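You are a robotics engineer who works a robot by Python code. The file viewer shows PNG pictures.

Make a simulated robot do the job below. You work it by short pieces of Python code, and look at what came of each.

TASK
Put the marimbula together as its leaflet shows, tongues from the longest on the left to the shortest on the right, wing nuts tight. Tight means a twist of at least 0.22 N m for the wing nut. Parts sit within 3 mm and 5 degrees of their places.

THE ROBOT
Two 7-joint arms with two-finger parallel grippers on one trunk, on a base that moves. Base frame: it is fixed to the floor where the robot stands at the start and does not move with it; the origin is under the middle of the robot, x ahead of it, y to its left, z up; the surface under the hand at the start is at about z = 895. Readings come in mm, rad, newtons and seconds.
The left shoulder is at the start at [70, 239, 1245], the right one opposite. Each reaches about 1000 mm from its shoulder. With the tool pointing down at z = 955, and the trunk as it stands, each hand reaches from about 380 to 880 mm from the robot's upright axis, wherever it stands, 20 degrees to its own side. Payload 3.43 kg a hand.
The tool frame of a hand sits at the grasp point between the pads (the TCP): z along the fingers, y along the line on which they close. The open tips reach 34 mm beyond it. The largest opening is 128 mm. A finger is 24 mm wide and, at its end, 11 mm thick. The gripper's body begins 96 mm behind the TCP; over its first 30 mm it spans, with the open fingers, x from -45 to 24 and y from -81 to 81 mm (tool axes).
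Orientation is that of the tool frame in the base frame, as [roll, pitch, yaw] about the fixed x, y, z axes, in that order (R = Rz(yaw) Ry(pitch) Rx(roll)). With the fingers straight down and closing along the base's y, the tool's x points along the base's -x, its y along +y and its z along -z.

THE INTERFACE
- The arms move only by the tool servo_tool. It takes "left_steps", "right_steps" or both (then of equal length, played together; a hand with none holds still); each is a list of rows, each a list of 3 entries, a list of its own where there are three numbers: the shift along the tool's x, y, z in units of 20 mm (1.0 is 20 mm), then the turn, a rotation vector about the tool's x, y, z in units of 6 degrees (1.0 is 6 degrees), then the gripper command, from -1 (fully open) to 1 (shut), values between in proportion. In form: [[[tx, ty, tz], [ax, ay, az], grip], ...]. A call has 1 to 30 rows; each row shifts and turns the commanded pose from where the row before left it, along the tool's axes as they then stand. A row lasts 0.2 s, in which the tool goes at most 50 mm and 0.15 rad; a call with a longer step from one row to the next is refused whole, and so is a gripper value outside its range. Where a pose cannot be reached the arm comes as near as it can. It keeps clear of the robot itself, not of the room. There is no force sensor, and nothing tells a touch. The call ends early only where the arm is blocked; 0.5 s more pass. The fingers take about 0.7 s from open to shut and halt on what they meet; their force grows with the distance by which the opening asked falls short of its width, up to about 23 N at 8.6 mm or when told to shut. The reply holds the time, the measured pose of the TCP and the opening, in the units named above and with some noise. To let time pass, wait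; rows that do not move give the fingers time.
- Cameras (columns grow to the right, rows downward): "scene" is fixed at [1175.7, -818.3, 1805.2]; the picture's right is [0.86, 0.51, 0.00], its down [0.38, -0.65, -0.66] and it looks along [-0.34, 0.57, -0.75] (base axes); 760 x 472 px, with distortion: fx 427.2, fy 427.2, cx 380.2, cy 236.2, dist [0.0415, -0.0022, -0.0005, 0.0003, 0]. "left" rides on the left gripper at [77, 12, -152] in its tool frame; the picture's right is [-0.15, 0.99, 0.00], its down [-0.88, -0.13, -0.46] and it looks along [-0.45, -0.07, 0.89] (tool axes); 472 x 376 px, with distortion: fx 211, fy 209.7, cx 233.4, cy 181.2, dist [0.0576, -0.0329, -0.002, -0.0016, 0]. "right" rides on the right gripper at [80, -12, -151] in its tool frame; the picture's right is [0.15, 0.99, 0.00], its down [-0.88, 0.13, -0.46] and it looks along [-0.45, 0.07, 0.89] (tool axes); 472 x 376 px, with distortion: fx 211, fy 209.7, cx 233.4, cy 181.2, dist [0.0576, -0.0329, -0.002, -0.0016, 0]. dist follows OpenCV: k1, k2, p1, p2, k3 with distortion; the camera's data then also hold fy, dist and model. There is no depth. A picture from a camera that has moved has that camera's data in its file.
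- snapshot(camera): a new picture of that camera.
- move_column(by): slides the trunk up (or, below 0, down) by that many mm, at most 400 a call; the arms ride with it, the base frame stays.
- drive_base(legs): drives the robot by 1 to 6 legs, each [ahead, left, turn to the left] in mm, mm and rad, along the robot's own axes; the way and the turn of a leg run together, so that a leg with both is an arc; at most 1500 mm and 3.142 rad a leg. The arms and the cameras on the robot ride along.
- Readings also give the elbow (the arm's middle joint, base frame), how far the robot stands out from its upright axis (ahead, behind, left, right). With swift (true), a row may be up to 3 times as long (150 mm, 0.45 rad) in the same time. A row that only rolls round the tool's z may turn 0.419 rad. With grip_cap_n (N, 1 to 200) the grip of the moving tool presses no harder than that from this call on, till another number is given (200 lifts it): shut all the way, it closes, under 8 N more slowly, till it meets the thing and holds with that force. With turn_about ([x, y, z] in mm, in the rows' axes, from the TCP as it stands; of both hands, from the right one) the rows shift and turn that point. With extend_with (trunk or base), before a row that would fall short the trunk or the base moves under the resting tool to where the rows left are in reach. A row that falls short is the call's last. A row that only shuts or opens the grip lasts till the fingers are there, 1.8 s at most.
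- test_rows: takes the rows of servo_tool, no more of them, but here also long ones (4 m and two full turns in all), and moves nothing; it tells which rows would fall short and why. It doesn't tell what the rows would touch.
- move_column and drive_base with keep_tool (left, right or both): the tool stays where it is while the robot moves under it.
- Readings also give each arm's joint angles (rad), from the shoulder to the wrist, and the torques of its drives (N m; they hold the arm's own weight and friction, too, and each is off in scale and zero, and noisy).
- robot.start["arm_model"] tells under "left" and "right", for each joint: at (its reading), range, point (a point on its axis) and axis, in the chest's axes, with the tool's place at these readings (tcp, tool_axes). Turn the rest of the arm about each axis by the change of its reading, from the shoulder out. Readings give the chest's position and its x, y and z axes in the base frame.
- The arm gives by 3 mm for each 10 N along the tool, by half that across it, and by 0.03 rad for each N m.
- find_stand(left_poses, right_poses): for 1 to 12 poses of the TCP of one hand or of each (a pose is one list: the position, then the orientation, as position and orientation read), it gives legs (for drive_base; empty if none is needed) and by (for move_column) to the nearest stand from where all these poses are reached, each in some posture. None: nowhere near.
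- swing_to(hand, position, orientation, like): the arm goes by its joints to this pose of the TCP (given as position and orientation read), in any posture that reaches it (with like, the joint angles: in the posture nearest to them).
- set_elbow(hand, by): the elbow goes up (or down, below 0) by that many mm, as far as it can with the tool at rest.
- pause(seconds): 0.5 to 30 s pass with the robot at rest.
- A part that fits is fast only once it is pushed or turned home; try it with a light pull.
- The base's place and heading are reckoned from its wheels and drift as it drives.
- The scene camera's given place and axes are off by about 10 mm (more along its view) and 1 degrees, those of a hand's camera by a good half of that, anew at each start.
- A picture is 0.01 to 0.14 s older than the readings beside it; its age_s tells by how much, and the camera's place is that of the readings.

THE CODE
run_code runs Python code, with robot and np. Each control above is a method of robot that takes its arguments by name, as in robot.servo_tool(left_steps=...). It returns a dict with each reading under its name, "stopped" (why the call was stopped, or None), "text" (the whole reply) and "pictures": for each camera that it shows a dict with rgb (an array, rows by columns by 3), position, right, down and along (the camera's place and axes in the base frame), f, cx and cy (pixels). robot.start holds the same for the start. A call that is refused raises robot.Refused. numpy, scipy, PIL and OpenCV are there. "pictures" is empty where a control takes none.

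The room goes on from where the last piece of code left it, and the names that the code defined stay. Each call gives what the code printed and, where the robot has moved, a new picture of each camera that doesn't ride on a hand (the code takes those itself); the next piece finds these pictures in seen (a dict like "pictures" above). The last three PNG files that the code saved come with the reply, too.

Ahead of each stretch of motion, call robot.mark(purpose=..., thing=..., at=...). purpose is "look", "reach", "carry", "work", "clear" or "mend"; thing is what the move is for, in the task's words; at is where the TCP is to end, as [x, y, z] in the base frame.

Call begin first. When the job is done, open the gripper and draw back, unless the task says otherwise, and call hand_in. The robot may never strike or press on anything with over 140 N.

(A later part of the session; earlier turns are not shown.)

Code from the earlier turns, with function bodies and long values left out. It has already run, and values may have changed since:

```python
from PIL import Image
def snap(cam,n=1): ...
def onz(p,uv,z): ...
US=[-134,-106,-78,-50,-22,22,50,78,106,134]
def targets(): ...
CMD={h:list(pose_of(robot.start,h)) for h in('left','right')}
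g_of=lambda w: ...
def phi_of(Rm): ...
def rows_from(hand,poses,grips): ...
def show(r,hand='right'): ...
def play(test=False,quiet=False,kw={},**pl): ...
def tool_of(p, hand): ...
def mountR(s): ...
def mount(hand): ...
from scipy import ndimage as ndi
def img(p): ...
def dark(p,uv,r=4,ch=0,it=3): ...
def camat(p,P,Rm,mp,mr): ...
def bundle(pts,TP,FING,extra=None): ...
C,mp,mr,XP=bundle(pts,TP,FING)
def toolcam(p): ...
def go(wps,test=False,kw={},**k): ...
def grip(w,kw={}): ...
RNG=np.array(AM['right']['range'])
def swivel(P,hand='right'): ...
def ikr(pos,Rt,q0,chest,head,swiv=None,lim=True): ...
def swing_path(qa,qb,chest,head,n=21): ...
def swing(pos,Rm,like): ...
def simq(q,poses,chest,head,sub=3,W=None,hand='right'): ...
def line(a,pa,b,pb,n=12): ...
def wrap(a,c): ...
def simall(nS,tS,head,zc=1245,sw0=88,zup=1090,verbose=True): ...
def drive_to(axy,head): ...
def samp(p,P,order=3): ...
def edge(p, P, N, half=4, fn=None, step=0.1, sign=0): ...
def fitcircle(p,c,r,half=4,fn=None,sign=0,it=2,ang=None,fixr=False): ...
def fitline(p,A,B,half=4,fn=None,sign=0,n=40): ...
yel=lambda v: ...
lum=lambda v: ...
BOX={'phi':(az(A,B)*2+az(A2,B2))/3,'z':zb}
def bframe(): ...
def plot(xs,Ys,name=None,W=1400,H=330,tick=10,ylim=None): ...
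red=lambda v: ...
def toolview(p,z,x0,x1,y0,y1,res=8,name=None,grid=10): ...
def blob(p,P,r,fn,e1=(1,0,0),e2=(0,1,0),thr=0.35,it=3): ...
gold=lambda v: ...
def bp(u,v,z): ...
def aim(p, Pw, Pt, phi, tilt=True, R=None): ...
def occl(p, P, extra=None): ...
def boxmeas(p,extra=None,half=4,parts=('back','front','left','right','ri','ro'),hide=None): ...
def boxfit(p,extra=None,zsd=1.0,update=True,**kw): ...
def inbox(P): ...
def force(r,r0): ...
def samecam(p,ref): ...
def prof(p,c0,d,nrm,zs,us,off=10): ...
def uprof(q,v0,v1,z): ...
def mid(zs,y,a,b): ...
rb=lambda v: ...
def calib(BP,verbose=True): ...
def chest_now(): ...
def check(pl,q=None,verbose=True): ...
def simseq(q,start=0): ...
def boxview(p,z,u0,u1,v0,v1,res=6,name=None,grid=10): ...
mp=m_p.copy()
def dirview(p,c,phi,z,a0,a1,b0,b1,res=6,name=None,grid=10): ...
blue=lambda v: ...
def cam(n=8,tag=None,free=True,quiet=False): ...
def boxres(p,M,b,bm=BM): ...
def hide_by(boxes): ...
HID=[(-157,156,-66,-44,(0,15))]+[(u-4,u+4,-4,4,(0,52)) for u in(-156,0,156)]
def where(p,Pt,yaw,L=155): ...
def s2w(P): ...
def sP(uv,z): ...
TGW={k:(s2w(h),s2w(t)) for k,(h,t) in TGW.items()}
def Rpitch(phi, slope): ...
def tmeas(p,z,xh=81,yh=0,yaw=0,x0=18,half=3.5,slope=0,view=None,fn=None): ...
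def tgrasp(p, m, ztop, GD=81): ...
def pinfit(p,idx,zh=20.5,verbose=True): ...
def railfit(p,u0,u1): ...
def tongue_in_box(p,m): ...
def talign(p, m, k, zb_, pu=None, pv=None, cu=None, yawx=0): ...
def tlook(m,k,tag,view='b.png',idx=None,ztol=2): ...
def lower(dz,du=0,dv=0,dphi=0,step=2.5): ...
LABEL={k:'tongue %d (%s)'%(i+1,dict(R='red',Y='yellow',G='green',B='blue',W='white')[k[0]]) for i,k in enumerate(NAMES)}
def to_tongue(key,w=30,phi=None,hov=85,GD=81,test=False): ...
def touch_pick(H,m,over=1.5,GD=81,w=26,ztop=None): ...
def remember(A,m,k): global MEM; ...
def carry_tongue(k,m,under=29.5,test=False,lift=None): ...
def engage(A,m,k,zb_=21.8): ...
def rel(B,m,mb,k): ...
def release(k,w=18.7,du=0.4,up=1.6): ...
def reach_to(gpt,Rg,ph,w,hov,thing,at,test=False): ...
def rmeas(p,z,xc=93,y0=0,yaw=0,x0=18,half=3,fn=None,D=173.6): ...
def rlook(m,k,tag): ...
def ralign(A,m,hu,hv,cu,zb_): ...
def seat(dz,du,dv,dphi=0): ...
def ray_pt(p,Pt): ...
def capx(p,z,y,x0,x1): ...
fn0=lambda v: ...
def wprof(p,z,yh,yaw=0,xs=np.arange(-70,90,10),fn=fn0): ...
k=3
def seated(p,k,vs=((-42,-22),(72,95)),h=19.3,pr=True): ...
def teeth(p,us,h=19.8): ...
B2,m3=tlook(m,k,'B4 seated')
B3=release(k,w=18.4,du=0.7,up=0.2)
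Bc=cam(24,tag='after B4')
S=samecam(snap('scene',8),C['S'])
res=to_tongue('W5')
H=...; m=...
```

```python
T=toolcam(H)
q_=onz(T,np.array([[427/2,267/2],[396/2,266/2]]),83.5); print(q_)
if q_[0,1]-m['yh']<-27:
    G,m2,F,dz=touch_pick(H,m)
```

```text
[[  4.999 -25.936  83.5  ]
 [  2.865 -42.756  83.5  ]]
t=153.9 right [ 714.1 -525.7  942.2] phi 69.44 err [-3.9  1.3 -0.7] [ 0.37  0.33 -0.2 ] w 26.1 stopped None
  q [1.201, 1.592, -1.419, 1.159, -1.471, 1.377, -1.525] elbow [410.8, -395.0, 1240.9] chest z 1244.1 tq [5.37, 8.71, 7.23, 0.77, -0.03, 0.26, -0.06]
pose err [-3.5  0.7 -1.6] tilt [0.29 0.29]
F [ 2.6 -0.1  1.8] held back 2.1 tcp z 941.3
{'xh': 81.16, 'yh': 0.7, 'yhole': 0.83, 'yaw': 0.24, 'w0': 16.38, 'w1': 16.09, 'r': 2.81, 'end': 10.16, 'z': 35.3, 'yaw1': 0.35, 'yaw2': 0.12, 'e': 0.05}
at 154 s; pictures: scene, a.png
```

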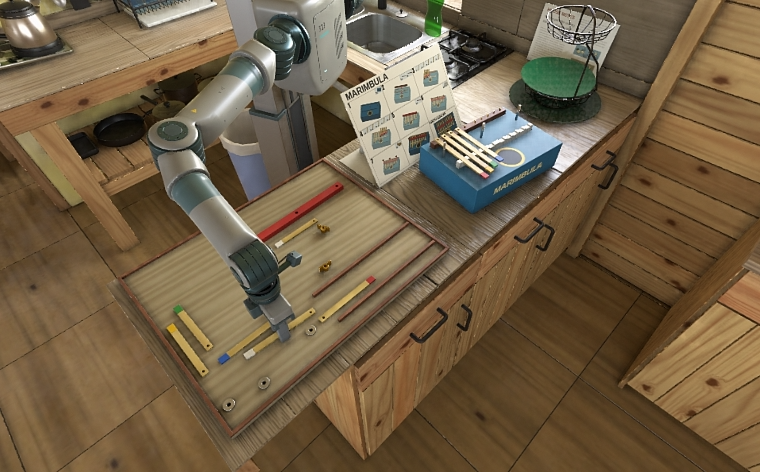

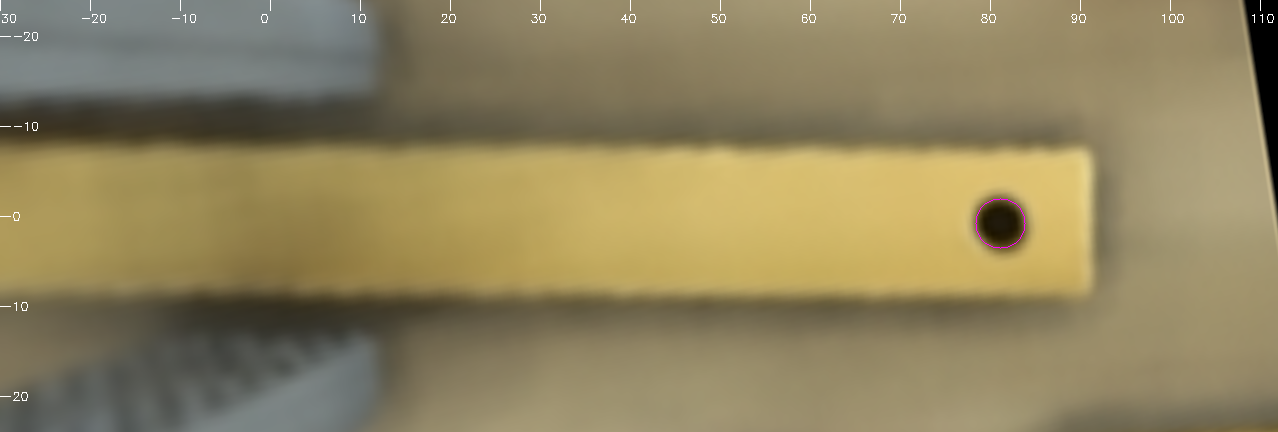

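```python
def capdepth(H,m,G,m2,key,fnc=lambda v:v[:,0]-v[:,2],sg=1):
    L=np.linalg.norm(TGW[key][0]-TGW[key][1])-8
    def cx(p,mm):
        T=toolcam(p); xs=np.arange(mm['xh']-L-8,mm['xh']-L+8,.2); ys=mm['yh']+np.tan(np.radians(mm['yaw']))*(xs-mm['xh'])
        v=np.mean([samp(T,np.c_[xs,ys+d,np.full_like(xs,mm['z'])]) for d in(-2,0,2,4)],0); g=sg*np.gradient(ndi.gaussian_filter1d(fnc(v),4)); i=np.nanargmax(g); w=np.clip(g-0.5*g[i],0,None); x=np.nansum(w*xs)/np.nansum(w); return [x,np.interp(x,xs,ys),mm['z']]
    a,b=cx(H,m),cx(G,m2); la=m['xh']-a[0]; lb=m2['xh']-b[0]
    dH=m['z']-mp[2]; dG=m2['z']-mp[2]
    # true length L0, common depth error d: L0=la*(dH+d)/dH=lb*(dG+d)/dG
    d=(la-lb)/(lb/dG-la/dH); print('hole-cap %.2f %.2f'%(la,lb),'depth err %.1f'%d); return d
capdepth(H,m,G,m2,'W5')
print(wprof(G,35.3,m2['yh'],m2['yaw']).round(2))
print({k_:round(float(np.linalg.norm(v[0]-v[1])),1) for k_,v in TGW.items()})
Image.fromarray(np.clip(G['rgb'],0,255).astype('uint8')).resize((944,752),Image.LANCZOS).save('b.png')
print(H['r']['right_joint torques'],G['r']['right_joint torques'])
```

```text
hole-cap 154.22 154.59 depth err -2.1
[16.48 16.27 16.4  16.48 16.42 16.41 16.38 16.36 16.42 16.35 16.31 16.29 16.3  16.27 16.17 16.07]
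{'R1': 200.9, 'Y2': 192.2, 'G3': 185.2, 'B4': 174.3, 'W5': 165.2, 'R6': 155.4, 'Y7': 147.0, 'G8': 138.8, 'B9': 128.8, 'W10': 120.3}
[6.91, 7.46, 8.56, 0.92, -0.15, 0.19, -0.07] [5.37, 8.71, 7.23, 0.77, -0.03, 0.26, -0.06]
at 154 s; pictures: b.png
```

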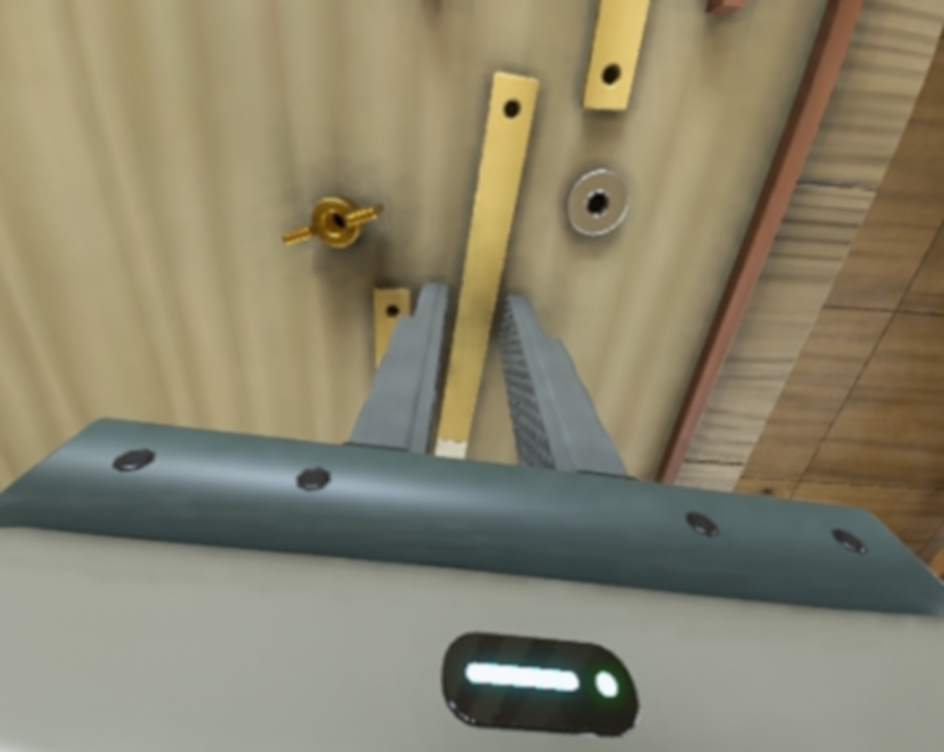

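```python
def close_on(key,k,up=0.4,dy=0):
    p0,R0_=CMD['right']
    robot.mark(purpose='carry',thing=LABEL[key],at=[float(x) for x in bp(US[k],26,1039)])
    p1=p0+[0,0,up]+R0_[:,1]*dy
    r=play(right=([(p1,R0_),(p1,R0_)],[1.,1.]))
    Gg=cam(10,tag=key+' gripped'); return Gg,tmeas(Gg,35.3,81,0.5)
k=4
Gg,m=close_on('W5',k,up=0.2)
if 14.3<Gg['w']<15.8 and abs(m['yh'])<2.5:
    res=carry_tongue(k,m)
    if res:
        A,m=res
        for j in range(1,4): seated(A,j)
        teeth(A,[22,50,78])
        boxview(A,BOX['z']+19.5,US[k]-70,US[k]+70,0,85,8,'c.png')
```

```text
t=154.7 right [ 714.1 -525.7  942.2] phi 69.56 err [-3.9  1.3 -0.9] [ 0.13  0.17 -0.09] w 14.9 stopped None
  q [1.199, 1.592, -1.419, 1.162, -1.473, 1.375, -1.524] elbow [410.8, -395.0, 1240.9] chest z 1244.0 tq [6.1, 8.99, 7.07, 0.22, -0.28, 0.3, 0.07]
pose err [-3.5  0.7 -1.8] tilt [0.12 0.17]
{'xh': 81.18, 'yh': 0.44, 'yhole': 0.47, 'yaw': 0.18, 'w0': 16.35, 'w1': 16.09, 'r': 2.85, 'end': 10.12, 'z': 35.3, 'yaw1': 0.29, 'yaw2': 0.08, 'e': 0.07}
rows 28 end q [ 1.49  0.36 -1.33  1.46 -1.66  1.78 -1.49] margin J6 0.15 max step 0.12 elbow z 1222.0 1252.0
turn 86
t=161.6 right [ 898.5  262.4 1051.2] phi 155.04 err [ 0.5  0.9 -1.4] [ 0.18  0.3  -0.31] w 14.9 stopped None
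  q [1.564, 0.374, -1.431, 1.48, -1.588, 1.703, -1.471] elbow [751.9, -45.9, 1245.0] chest z 1242.6 tq [28.8, -0.22, 9.04, 1.57, -0.03, 0.21, -0.05]
pose err [-0.   0.3 -2. ] tilt [0.14 0.31]
{'xh': 81.25, 'yh': 0.36, 'yhole': 0.51, 'yaw': 0.02, 'w0': 16.6, 'w1': 16.52, 'r': 3.05, 'end': 10.1, 'z': 35.3, 'yaw1': 0.05, 'yaw2': -0.01, 'e': 0.09}
box [991.26 241.47 983.84  65.46] {'back': (41, 0.01, 0.05), 'left': (30, 0.0, 0.06), 'right': (28, 0.01, 0.11)}
pins [[1.44, -55.0, 2.91], [1.92, -55.05, 2.98], [1.83, -54.99, 3.2]]
hole [-19.36 -54.74  31.91] at comb [-20.14  60.25  31.22]
  rel: hole du 1.89 dv -0.04, comb du 1.76, underside 27.9 / 27.2 above box
tongue 1 edges [[-8.52, 9.35], [-7.63, 9.87]] centres [0.42 1.12] cam u -33
tongue 2 edges [[-8.97, 8.53], [-9.25, 8.46]] centres [-0.22 -0.4 ] cam u -33
tongue 3 edges [[-7.45, 9.26], [-7.99, 6.95]] centres [ 0.91 -0.52] cam u -33
22 rise at 10.2 fall at -11.2
50 rise at 9.6 fall at 3.2
78 rise at 9.5 fall at 3.7
at 162 s; pictures: scene, b.png, c.png
```

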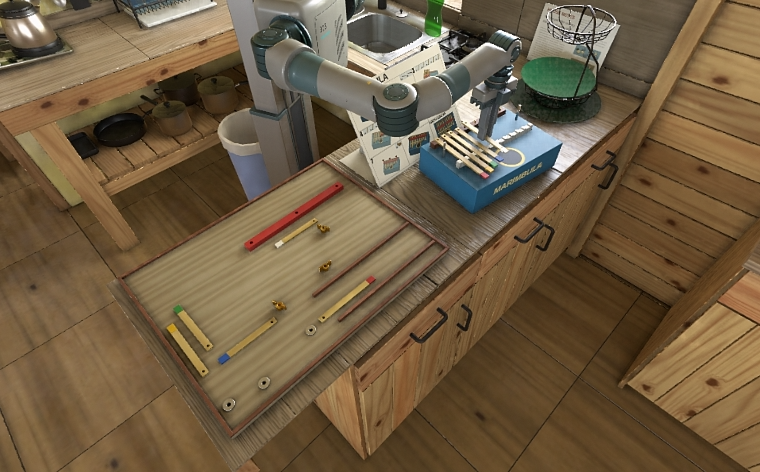

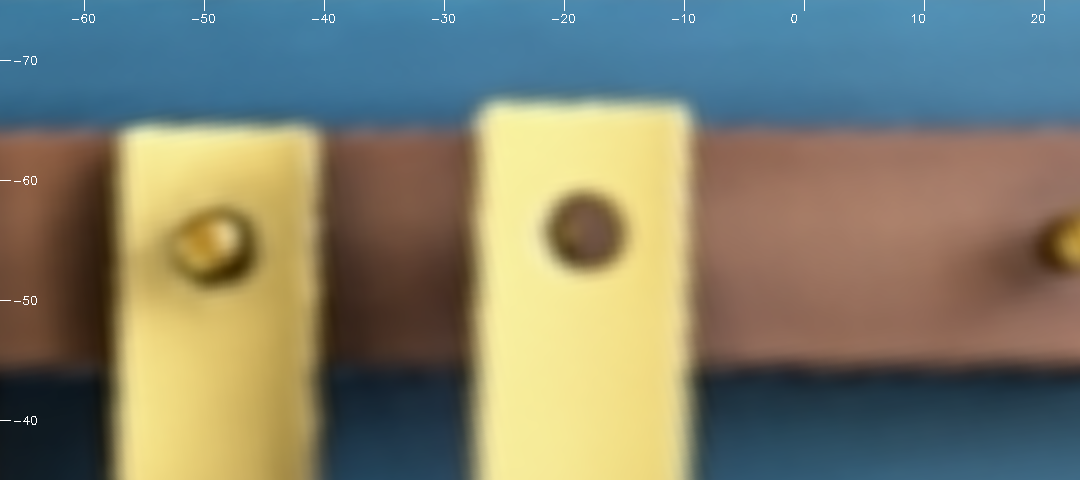

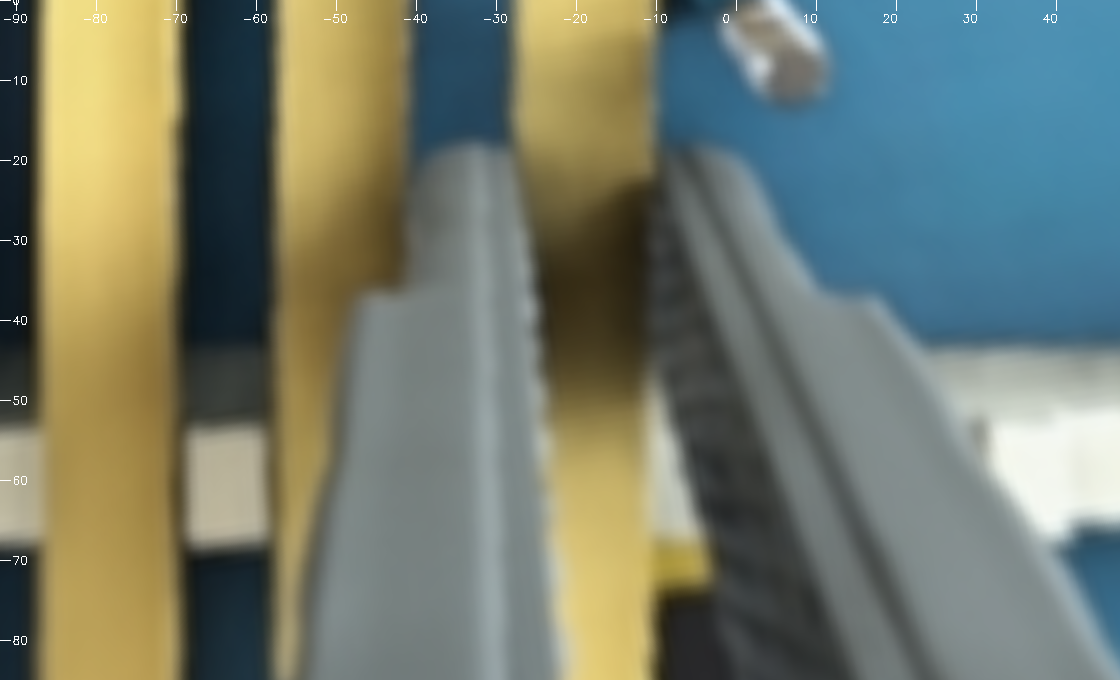

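```python
PINV=-54.95; PINU=1.0; COMBU=0.6
remember(A,m,k)
B,mb=engage(A,m,k,zb_=22.6); mm,Hh,E=rel(B,m,mb,k)
seated(B,3,vs=((-42,-22),(-5,12)))
boxview(B,BOX['z']+19.5,US[k]-50,US[k]+30,0,75,12,'c.png');
```

```text
mem {'P': array([832.562, 314.357, 985.382]), 'phi': np.float64(155.52020960029267), 'eu': array([0.415, 0.91 , 0.   ])}
corr [-0.75 -1.16 -5.31] 0.19
t=163.0 right [ 897.2  260.7 1045.6] phi 155.04 err [-0.   0.3 -1.7] [ 0.18  0.3  -0.5 ] w 14.9 stopped None
  q [1.557, 0.379, -1.435, 1.489, -1.593, 1.698, -1.471] elbow [753.4, -46.5, 1242.7] chest z 1242.6 tq [28.62, -1.21, 8.62, 2.44, -0.18, 0.13, 0.0]
F [ 1.1 -1.2  0.4]
pose err [-0.5 -0.4 -2.2] tilt [0.11 0.3 ]
{'xh': 81.27, 'yh': 0.35, 'yhole': 0.49, 'yaw': 0.02, 'w0': 16.55, 'w1': 16.56, 'r': 3.05, 'end': 10.08, 'z': 35.3, 'yaw1': 0.01, 'yaw2': 0.02, 'e': 0.08}
box [990.64 241.95 983.79  65.43] {'back': (39, 0.0, 0.06), 'left': (29, 0.01, 0.07), 'right': (23, -0.01, 0.06)}
pins [[1.56, -55.12, 2.92], [1.81, -55.09, 2.96], [1.79, -54.89, 3.09]]
hole [-21.8  -54.42  26.5 ] at comb [-22.53  60.58  25.85]
  rel: hole du -0.80 dv 0.53, comb du -1.13, underside 22.5 / 21.8 above box
hole [-21.8 -54.4  26.5] at comb [-22.53  60.6   25.85]
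tongue 3 edges [[-7.4, 9.52], [-7.4, 9.44]] centres [1.06 1.02] cam u -36
at 163 s; pictures: scene, b.png, c.png
```

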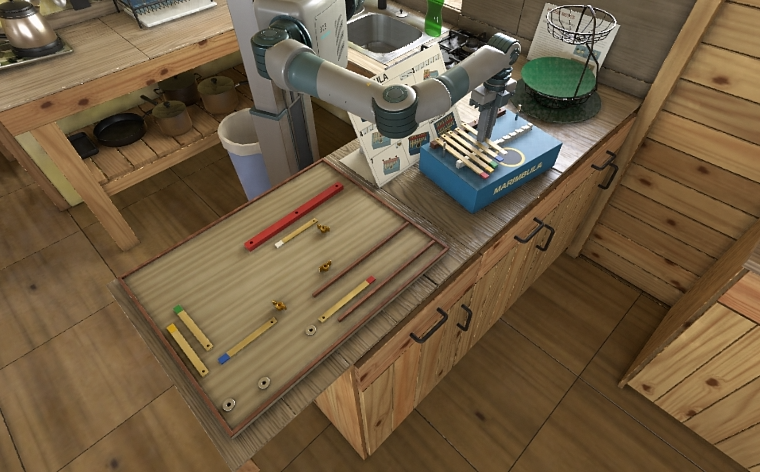

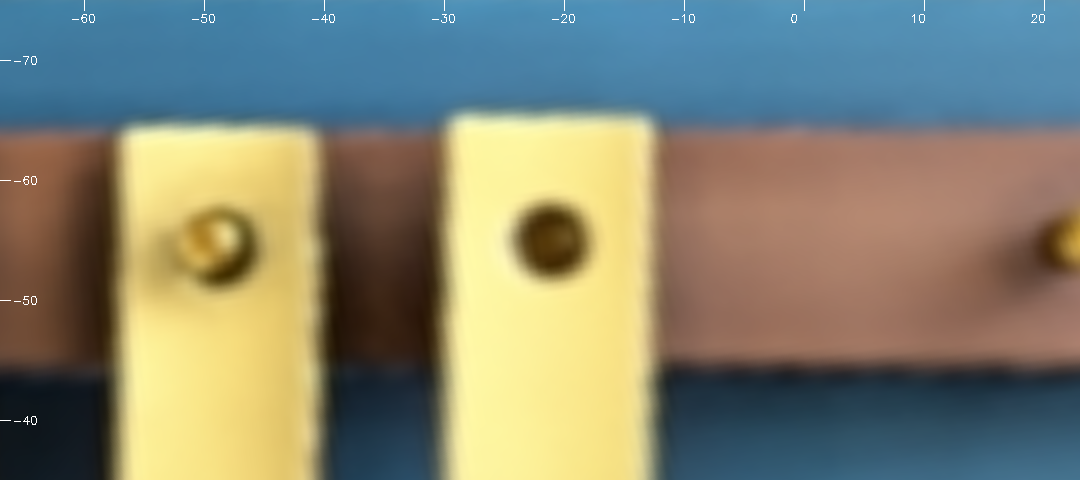

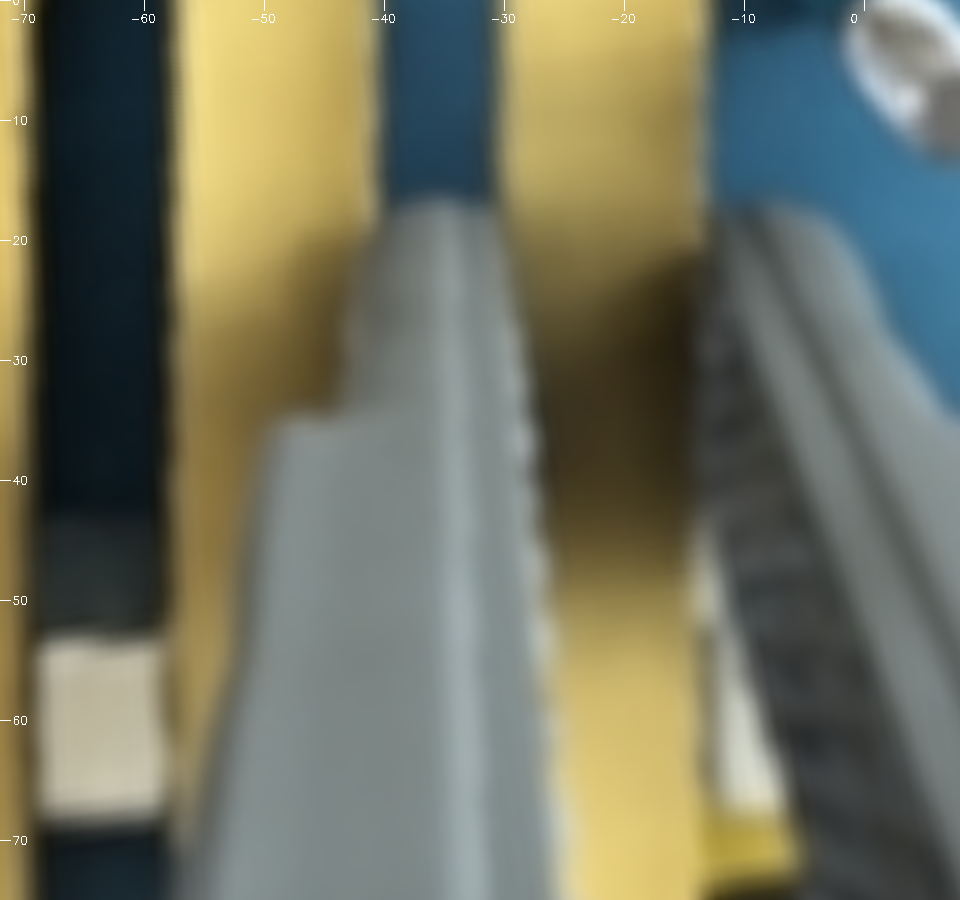

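```python
lower(1.0,du=0.95,dv=-0.4)
B,mb=tlook(m,k,'W5 engaged'); mm,Hh,E=rel(B,m,mb,k)
boxview(B,BOX['z']+19.5,US[k]-50,US[k]+30,0,75,12,'c.png');
```

```text
t=163.7 right [ 896.7  261.7 1043.1] phi 155.04 err [-0.6  0.3 -3.2] [ 0.06  0.35 -0.5 ] w 14.9 stopped None
  q [1.555, 0.377, -1.435, 1.487, -1.595, 1.696, -1.47] elbow [751.6, -44.9, 1238.3] chest z 1242.6 tq [29.44, -1.79, 9.08, 1.42, -0.22, 0.09, -0.04]
F [-2.3 -1.1 -0.5]
pose err [-0.9 -0.5 -2.6] tilt [0.05 0.28]
{'xh': 81.36, 'yh': 0.34, 'yhole': 0.66, 'yaw': 0.01, 'w0': 16.56, 'w1': 16.56, 'r': 3.15, 'end': 9.99, 'z': 35.3, 'yaw1': 0.01, 'yaw2': 0.01, 'e': 0.08}
box [990.35 241.88 983.61  65.46] {'back': (38, 0.01, 0.07), 'left': (27, 0.02, 0.13), 'right': (23, 0.01, 0.03)}
pins [[1.54, -55.08, 2.91], [2.08, -55.14, 3.01], [1.94, -54.96, 3.1]]
hole [-20.87 -54.9   25.14] at comb [-21.63  60.1   24.59]
  rel: hole du 0.13 dv 0.05, comb du -0.23, underside 21.1 / 20.6 above box
hole [-20.87 -54.79  25.13] at comb [-21.63  60.2   24.59]
at 164 s; pictures: scene, b.png, c.png
```

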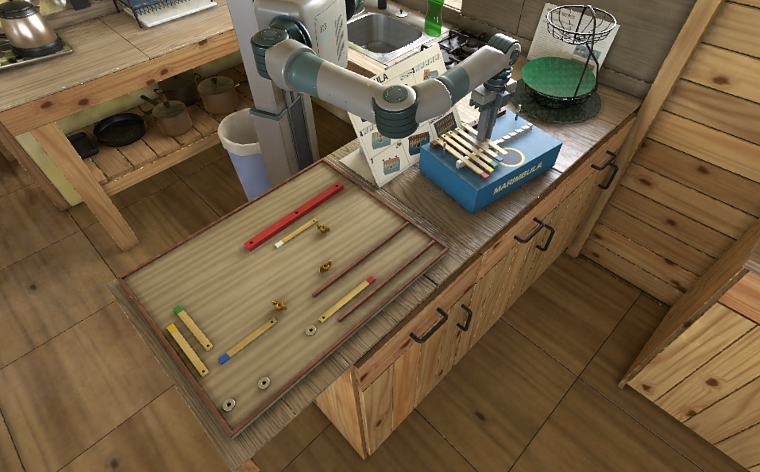

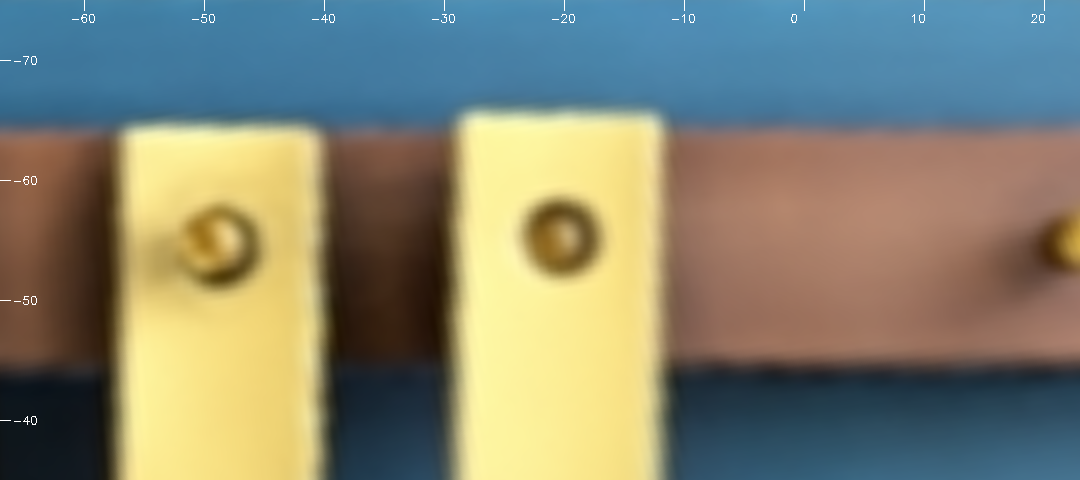

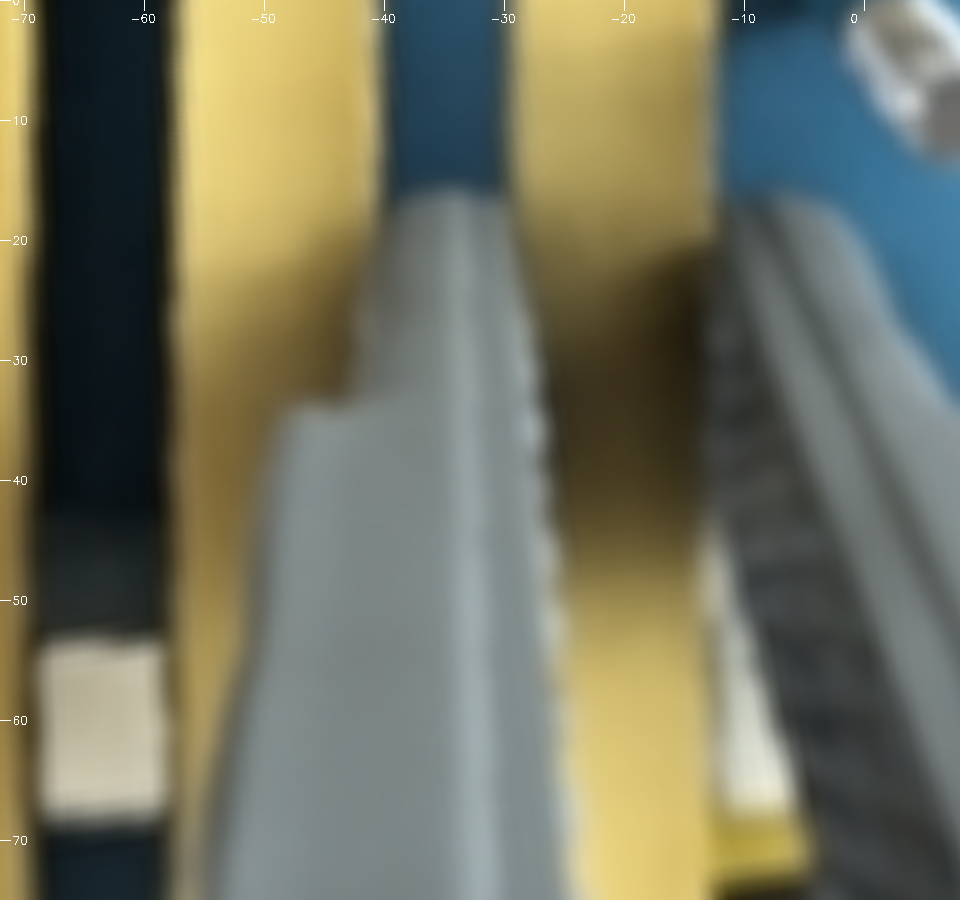

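```python
seat(5.8,0.3,0)
B2,m3=tlook(m,k,'W5 seated')
boxview(B2,BOX['z']+19.5,US[k]-50,US[k]+30,0,75,12,'c.png');
```

```text
t=165.0 right [ 897.5  261.6 1038.8] phi 155.04 err [ 0.1 -0.1 -1.7] [ 0.15  0.25 -0.5 ] w 14.9 stopped None
  q [1.548, 0.377, -1.438, 1.489, -1.6, 1.691, -1.47] elbow [752.7, -46.9, 1236.2] chest z 1242.6 tq [29.63, -0.95, 8.89, 1.98, -0.16, 0.14, 0.09]
F [ 1.5  1.5 -0.8]
pose err [-0.3 -0.  -1.6] tilt [0.11 0.23]
{'xh': 81.15, 'yh': 0.34, 'yhole': 0.12, 'yaw': 0.03, 'w0': 16.63, 'w1': 16.51, 'r': 3.22, 'end': 10.2, 'z': 35.3, 'yaw1': 0.07, 'yaw2': -0.02, 'e': 0.07}
box [991.22 242.5  983.67  65.4 ] {'back': (37, 0.0, 0.08), 'left': (28, -0.01, 0.11), 'right': (21, 0.0, 0.05)}
pins [[1.36, -55.03, 2.85], [1.78, -55.1, 2.99], [1.64, -54.96, 3.17]]
hole [-20.9  -54.84  20.24] at comb [-21.67  60.15  19.72]
  rel: hole du 0.10 dv 0.11, comb du -0.27, underside 16.2 / 15.7 above box
at 165 s; pictures: scene, b.png, c.png
```

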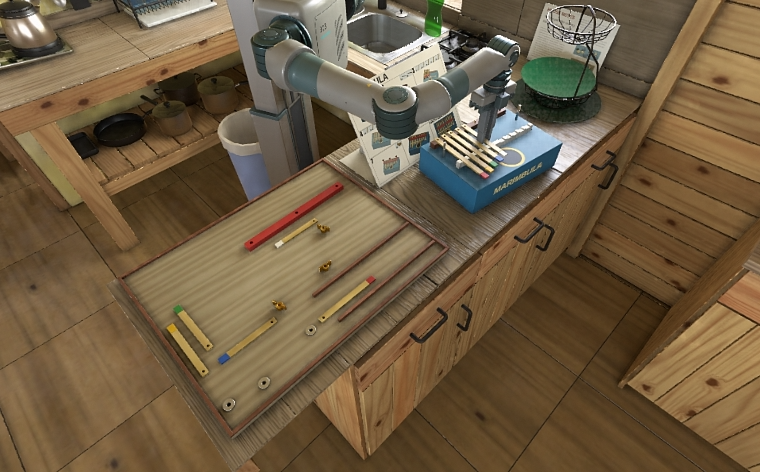

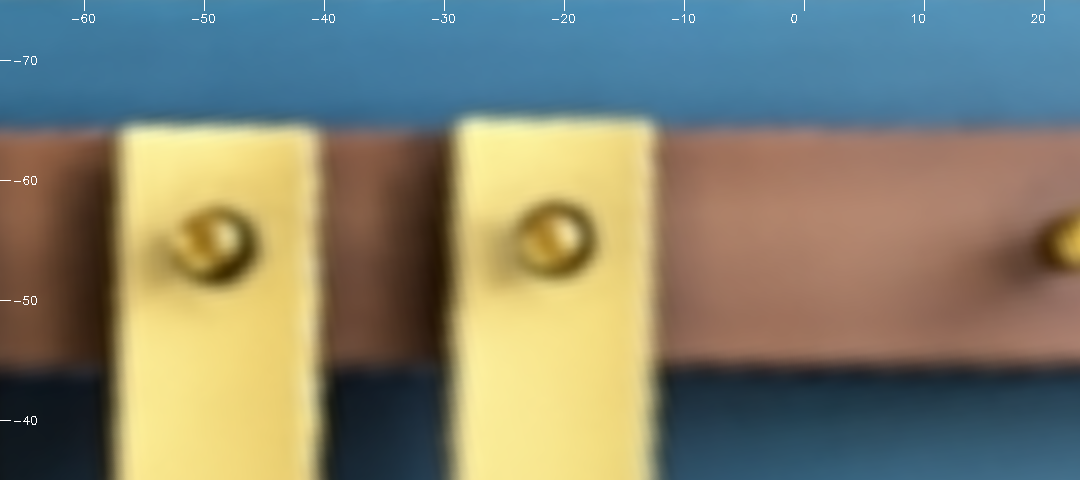

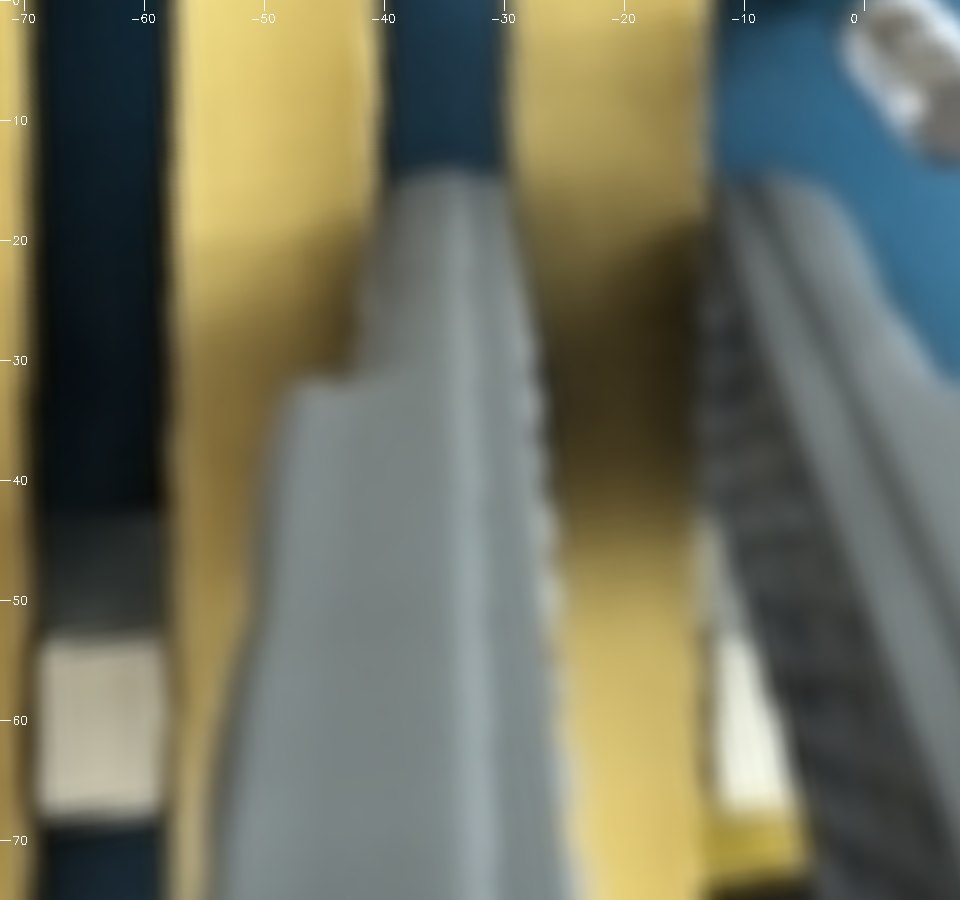

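```python
B3=release(k,w=18.3,du=0.25,up=-0.3)
for j in range(1,5): seated(B3,j)
pinfit(B3,[5,6,7]); teeth(B3,[50,78,106])
print(RNG)
to_tongue('R6',test=True)
```

```text
t=166.8 right [ 896.5  262.6 1051. ] phi 155.56 err [-1.   0.7 -3.2] [-0.06  0.22  0.02] w 18.1 stopped None
  q [1.564, 0.374, -1.431, 1.485, -1.588, 1.707, -1.477] elbow [754.9, -45.2, 1243.1] chest z 1242.6 tq [30.46, -2.02, 9.31, 1.79, -0.08, 0.3, -0.05]
pose err [-1.5  0.2 -2.8] tilt [-0.03  0.18]
box [990.76 241.74 983.85  65.44] {'back': (42, 0.01, 0.08), 'left': (30, 0.01, 0.15), 'right': (27, -0.01, 0.11)}
tongue 1 edges [[-9.15, 8.56], [-8.8, 9.22]] centres [-0.29  0.21] cam u -34
tongue 2 edges [[-8.43, 8.99], [-8.85, 8.76]] centres [ 0.28 -0.05] cam u -34
tongue 3 edges [[-8.91, 8.11], [-9.43, 8.52]] centres [-0.4  -0.45] cam u -34
tongue 4 edges [[-7.32, 9.46], [nan, 9.75]] centres [1.07  nan] cam u -34
pins [[1.15, -55.21, 3.03], [1.58, -55.31, 3.06], [1.71, -55.3, 3.19]]
50 rise at 9.6 fall at 3.4
78 rise at 9.7 fall at 4.0
106 rise at 9.7 fall at 3.6
[[-1.152  2.967]
 [-0.401  2.566]
 [-2.566  2.566]
 [ 0.035  2.513]
 [-2.862  2.862]
 [-2.007  2.007]
 [-3.002  3.002]]
rows 37 end q [ 1.47  1.46 -1.49  1.46 -1.58  1.56  1.98] margin J6 0.24 max step 0.15 elbow z 1234.0 1265.0
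not moved
at 167 s; pictures: scene, c.png
```

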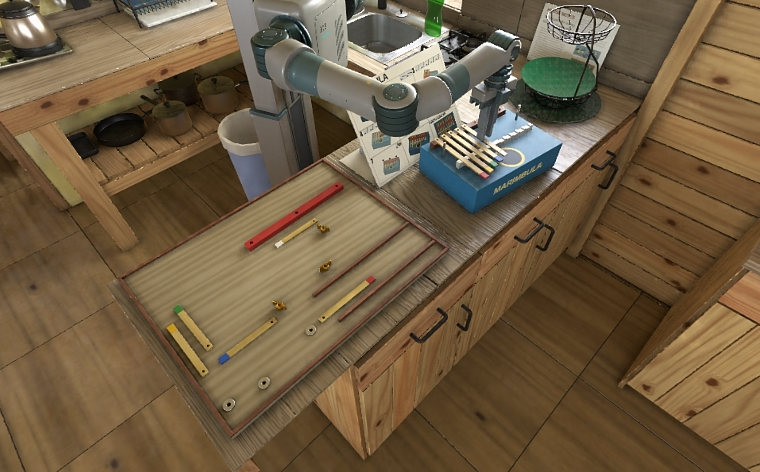

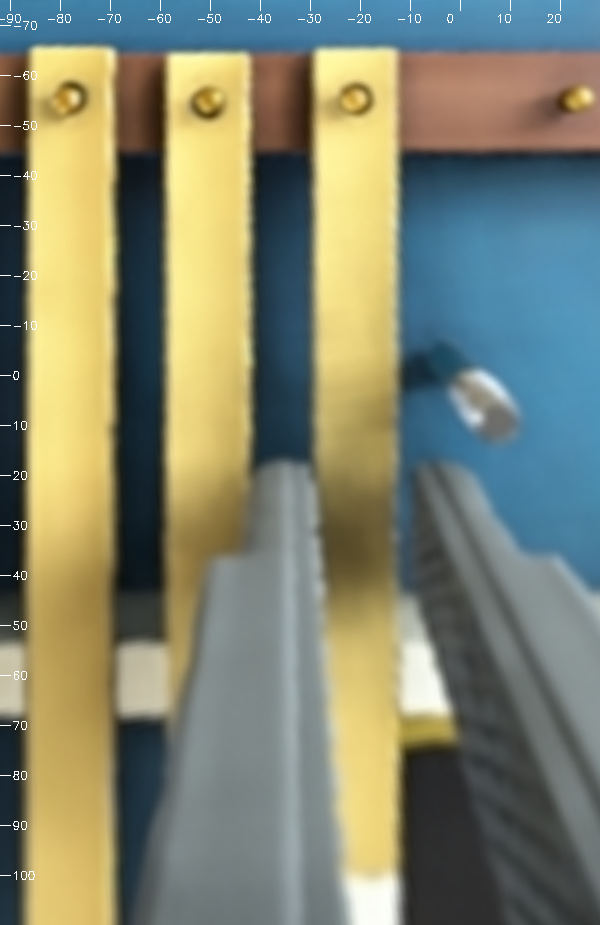

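```python
PINU=0.55; PINV=-55.2; COMBU=0.15
res=to_tongue('R6')
if res:
    H,m=res
    Image.fromarray(np.clip(H['rgb'],0,255).astype('uint8')).resize((944,752),Image.LANCZOS).save('b.png')
```

```text
rows 37 end q [ 1.47  1.46 -1.49  1.46 -1.58  1.56  1.98] margin J6 0.24 max step 0.15 elbow z 1234.0 1265.0
t=176.0 right [ 800.2 -367.4  989.7] phi -106.68 err [-2.4  1.7 -2.9] [ 0.46  0.14 -0.22] w 29.9 stopped None
  q [1.36, 1.468, -1.389, 1.473, -1.581, 1.541, 1.995] elbow [459.4, -377.2, 1237.9] chest z 1247.0 tq [11.93, 4.13, 9.1, 1.19, -0.22, 0.16, 0.0]
pose err [-2.8  1.1 -3.8] tilt [0.45 0.18]
{'xh': 79.57, 'yh': -4.21, 'yhole': -4.08, 'yaw': -0.73, 'w0': 16.17, 'w1': 15.9, 'r': 2.76, 'end': 10.29, 'z': 82.63, 'yaw1': -0.65, 'yaw2': -0.82, 'e': 0.07}
at 176 s; pictures: scene, a.png, b.png
```

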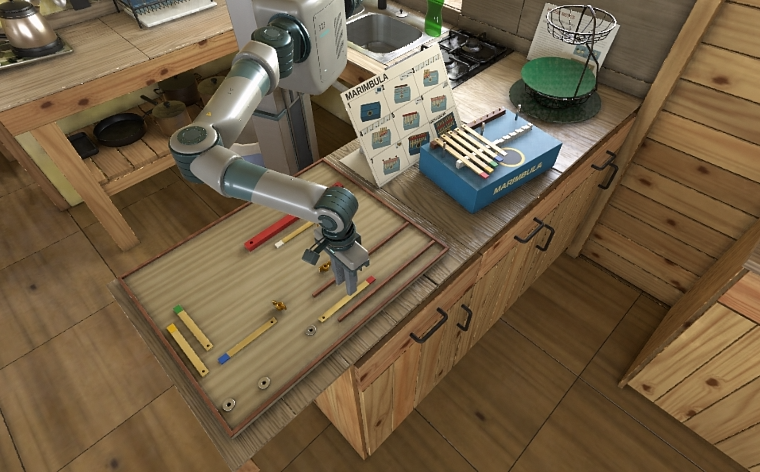

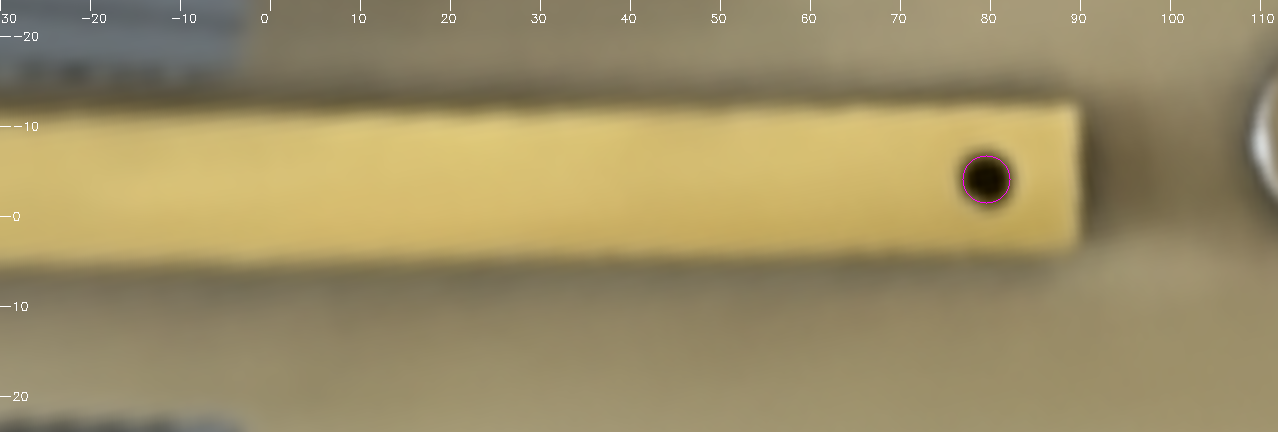

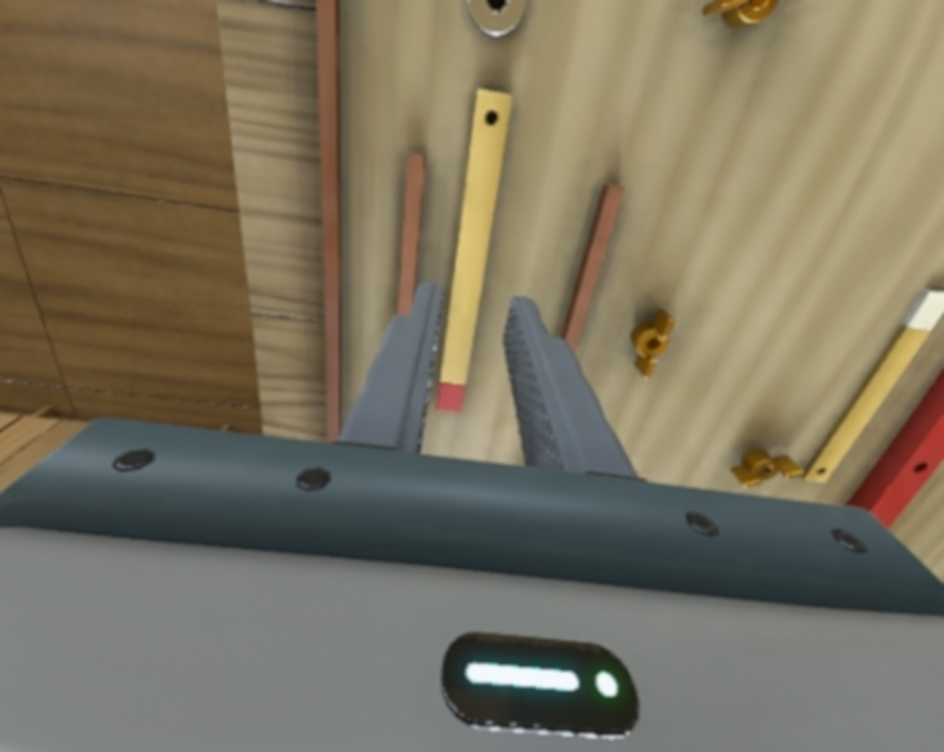

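```python
T=toolcam(H)
q_=onz(T,np.array([[414/2,285/2],[411/2,312/2],[418/2,240/2]]),77); print(q_, 'tongue y at 0: %.1f'%(m['yh']-np.tan(np.radians(m['yaw']))*m['xh']))
gap=(m['yh']-np.tan(np.radians(m['yaw']))*m['xh'])-q_[0,1]; print('gap',gap)
if gap>27:
    G,m2,F,dz=touch_pick(H,m); capdepth(H,m,G,m2,'R6',fnc=lambda v:v[:,1])
```

```text
[[ -4.186 -31.51   77.   ]
 [-20.078 -31.7    77.   ]
 [ 20.05  -31.694  77.   ]] tongue y at 0: -3.2
gap 28.32441402128689
t=177.5 right [ 801.9 -367.8  941.5] phi -106.28 err [-3.9  0.5 -2.3] [-0.05  0.23 -0.56] w 27.1 stopped None
  q [1.279, 1.449, -1.422, 1.454, -1.59, 1.428, 1.988] elbow [466.7, -378.5, 1228.0] chest z 1247.0 tq [12.08, 6.26, 8.87, 1.98, 0.02, 0.19, -0.05]
pose err [-4.2 -0.5 -3. ] tilt [-0.04  0.22]
F [ 4.  -1.  -3.1] held back 0.8 tcp z 940.8
{'xh': 80.21, 'yh': -0.42, 'yhole': -0.38, 'yaw': -0.39, 'w0': 16.04, 'w1': 16.13, 'r': 2.78, 'end': 10.3, 'z': 35.3, 'yaw1': -0.43, 'yaw2': -0.35, 'e': 0.07}
hole-cap 145.23 145.65 depth err -2.5
at 178 s; pictures: scene, a.png
```

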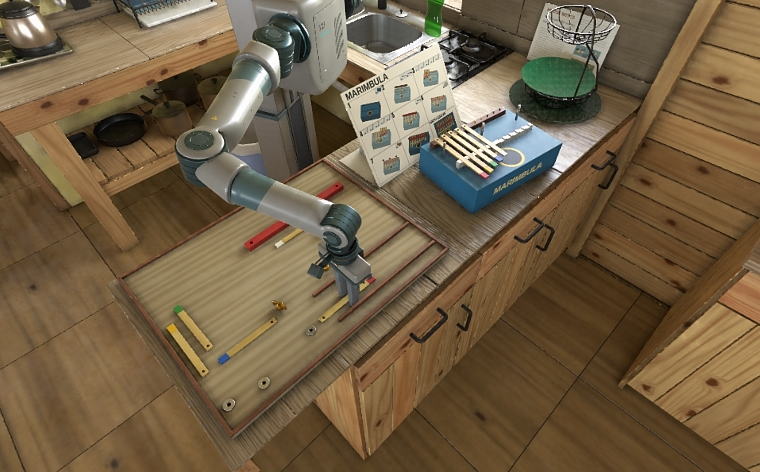

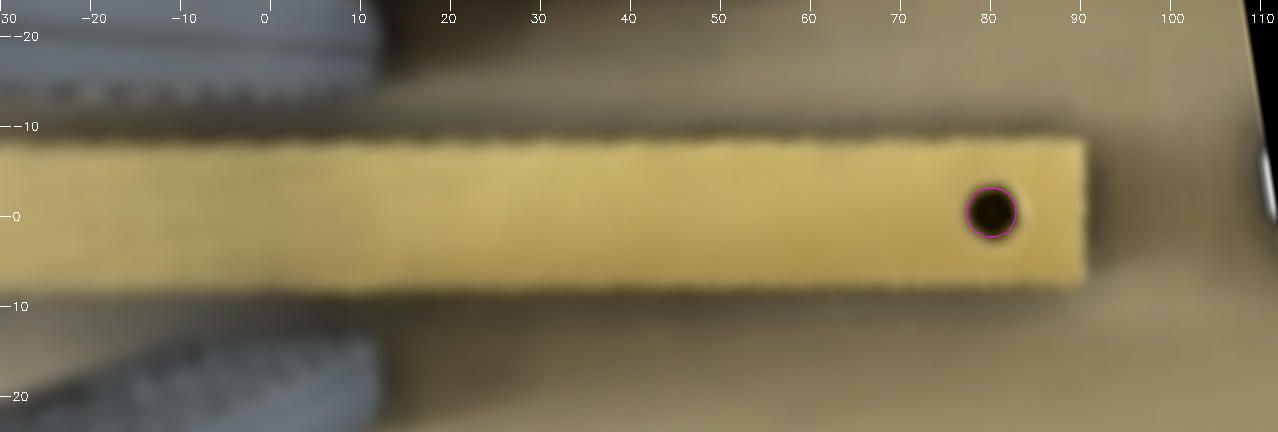

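```python
k=5
Gg,m=close_on('R6',k,up=-0.3,dy=-0.3)
if 14.3<Gg['w']<15.8 and abs(m['yh'])<2.5:
    res=carry_tongue(k,m)
    if res:
        A,m=res
        for j in range(2,5): seated(A,j)
        teeth(A,[78,106,134])
        boxview(A,BOX['z']+19.5,US[k]-70,US[k]+70,0,85,8,'c.png')
```

```text
t=178.3 right [ 801.6 -367.8  941.5] phi -105.77 err [-4.5  0.6 -2. ] [ 0.    0.21 -0.04] w 15.3 stopped None
  q [1.278, 1.449, -1.422, 1.454, -1.59, 1.426, 1.981] elbow [466.7, -378.5, 1228.0] chest z 1247.0 tq [12.33, 6.03, 8.4, 1.85, -0.09, 0.31, 0.02]
pose err [-4.8  0.1 -2.6] tilt [-0.05  0.23]
{'xh': 80.32, 'yh': 0.07, 'yhole': 0.13, 'yaw': -0.14, 'w0': 16.23, 'w1': 16.11, 'r': 2.82, 'end': 10.29, 'z': 35.3, 'yaw1': -0.09, 'yaw2': -0.19, 'e': 0.06}
rows 41 end q [ 1.53  0.26 -1.37  1.32 -1.65  1.75 -1.53] margin J6 0.18 max step 0.15 elbow z 1226.0 1255.0
turn 261
t=188.1 right [ 916.1  300.9 1051.6] phi 155.04 err [ 1.4  0.1 -2.6] [-0.12  0.37 -0.34] w 15.3 stopped None
  q [1.574, 0.271, -1.457, 1.332, -1.592, 1.681, -1.517] elbow [757.8, -0.2, 1252.3] chest z 1247.2 tq [30.15, -0.73, 8.7, 1.28, -0.15, 0.11, -0.02]
pose err [ 1.4 -0.5 -2.9] tilt [-0.04  0.37]
{'xh': 80.43, 'yh': 0.28, 'yhole': 0.4, 'yaw': -0.04, 'w0': 16.51, 'w1': 16.53, 'r': 2.99, 'end': 10.35, 'z': 35.3, 'yaw1': -0.05, 'yaw2': -0.03, 'e': 0.06}
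box [990.03 241.4  984.16  65.45] {'back': (33, 0.0, 0.06), 'left': (28, -0.01, 0.07), 'right': (31, 0.01, 0.09)}
pins [[1.29, -55.53, 3.0], [1.6, -55.4, 2.92], [1.95, -55.45, 3.01]]
hole [ 23.66 -52.4   32.23] at comb [22.82 62.6  31.6 ]
  rel: hole du 1.11 dv 2.80, comb du 0.67, underside 28.2 / 27.6 above box
tongue 2 edges [[-8.47, 9.67], [-8.82, 9.36]] centres [0.6  0.27] cam u 10
tongue 3 edges [[-8.78, 8.95], [-8.83, 8.91]] centres [0.08 0.04] cam u 10
tongue 4 edges [[-7.26, 9.96], [-7.09, 8.93]] centres [1.35 0.92] cam u 10
78 rise at 10.0 fall at 4.5
106 rise at 10.1 fall at 4.4
134 rise at 10.1 fall at 3.6
at 188 s; pictures: scene, b.png, c.png
```

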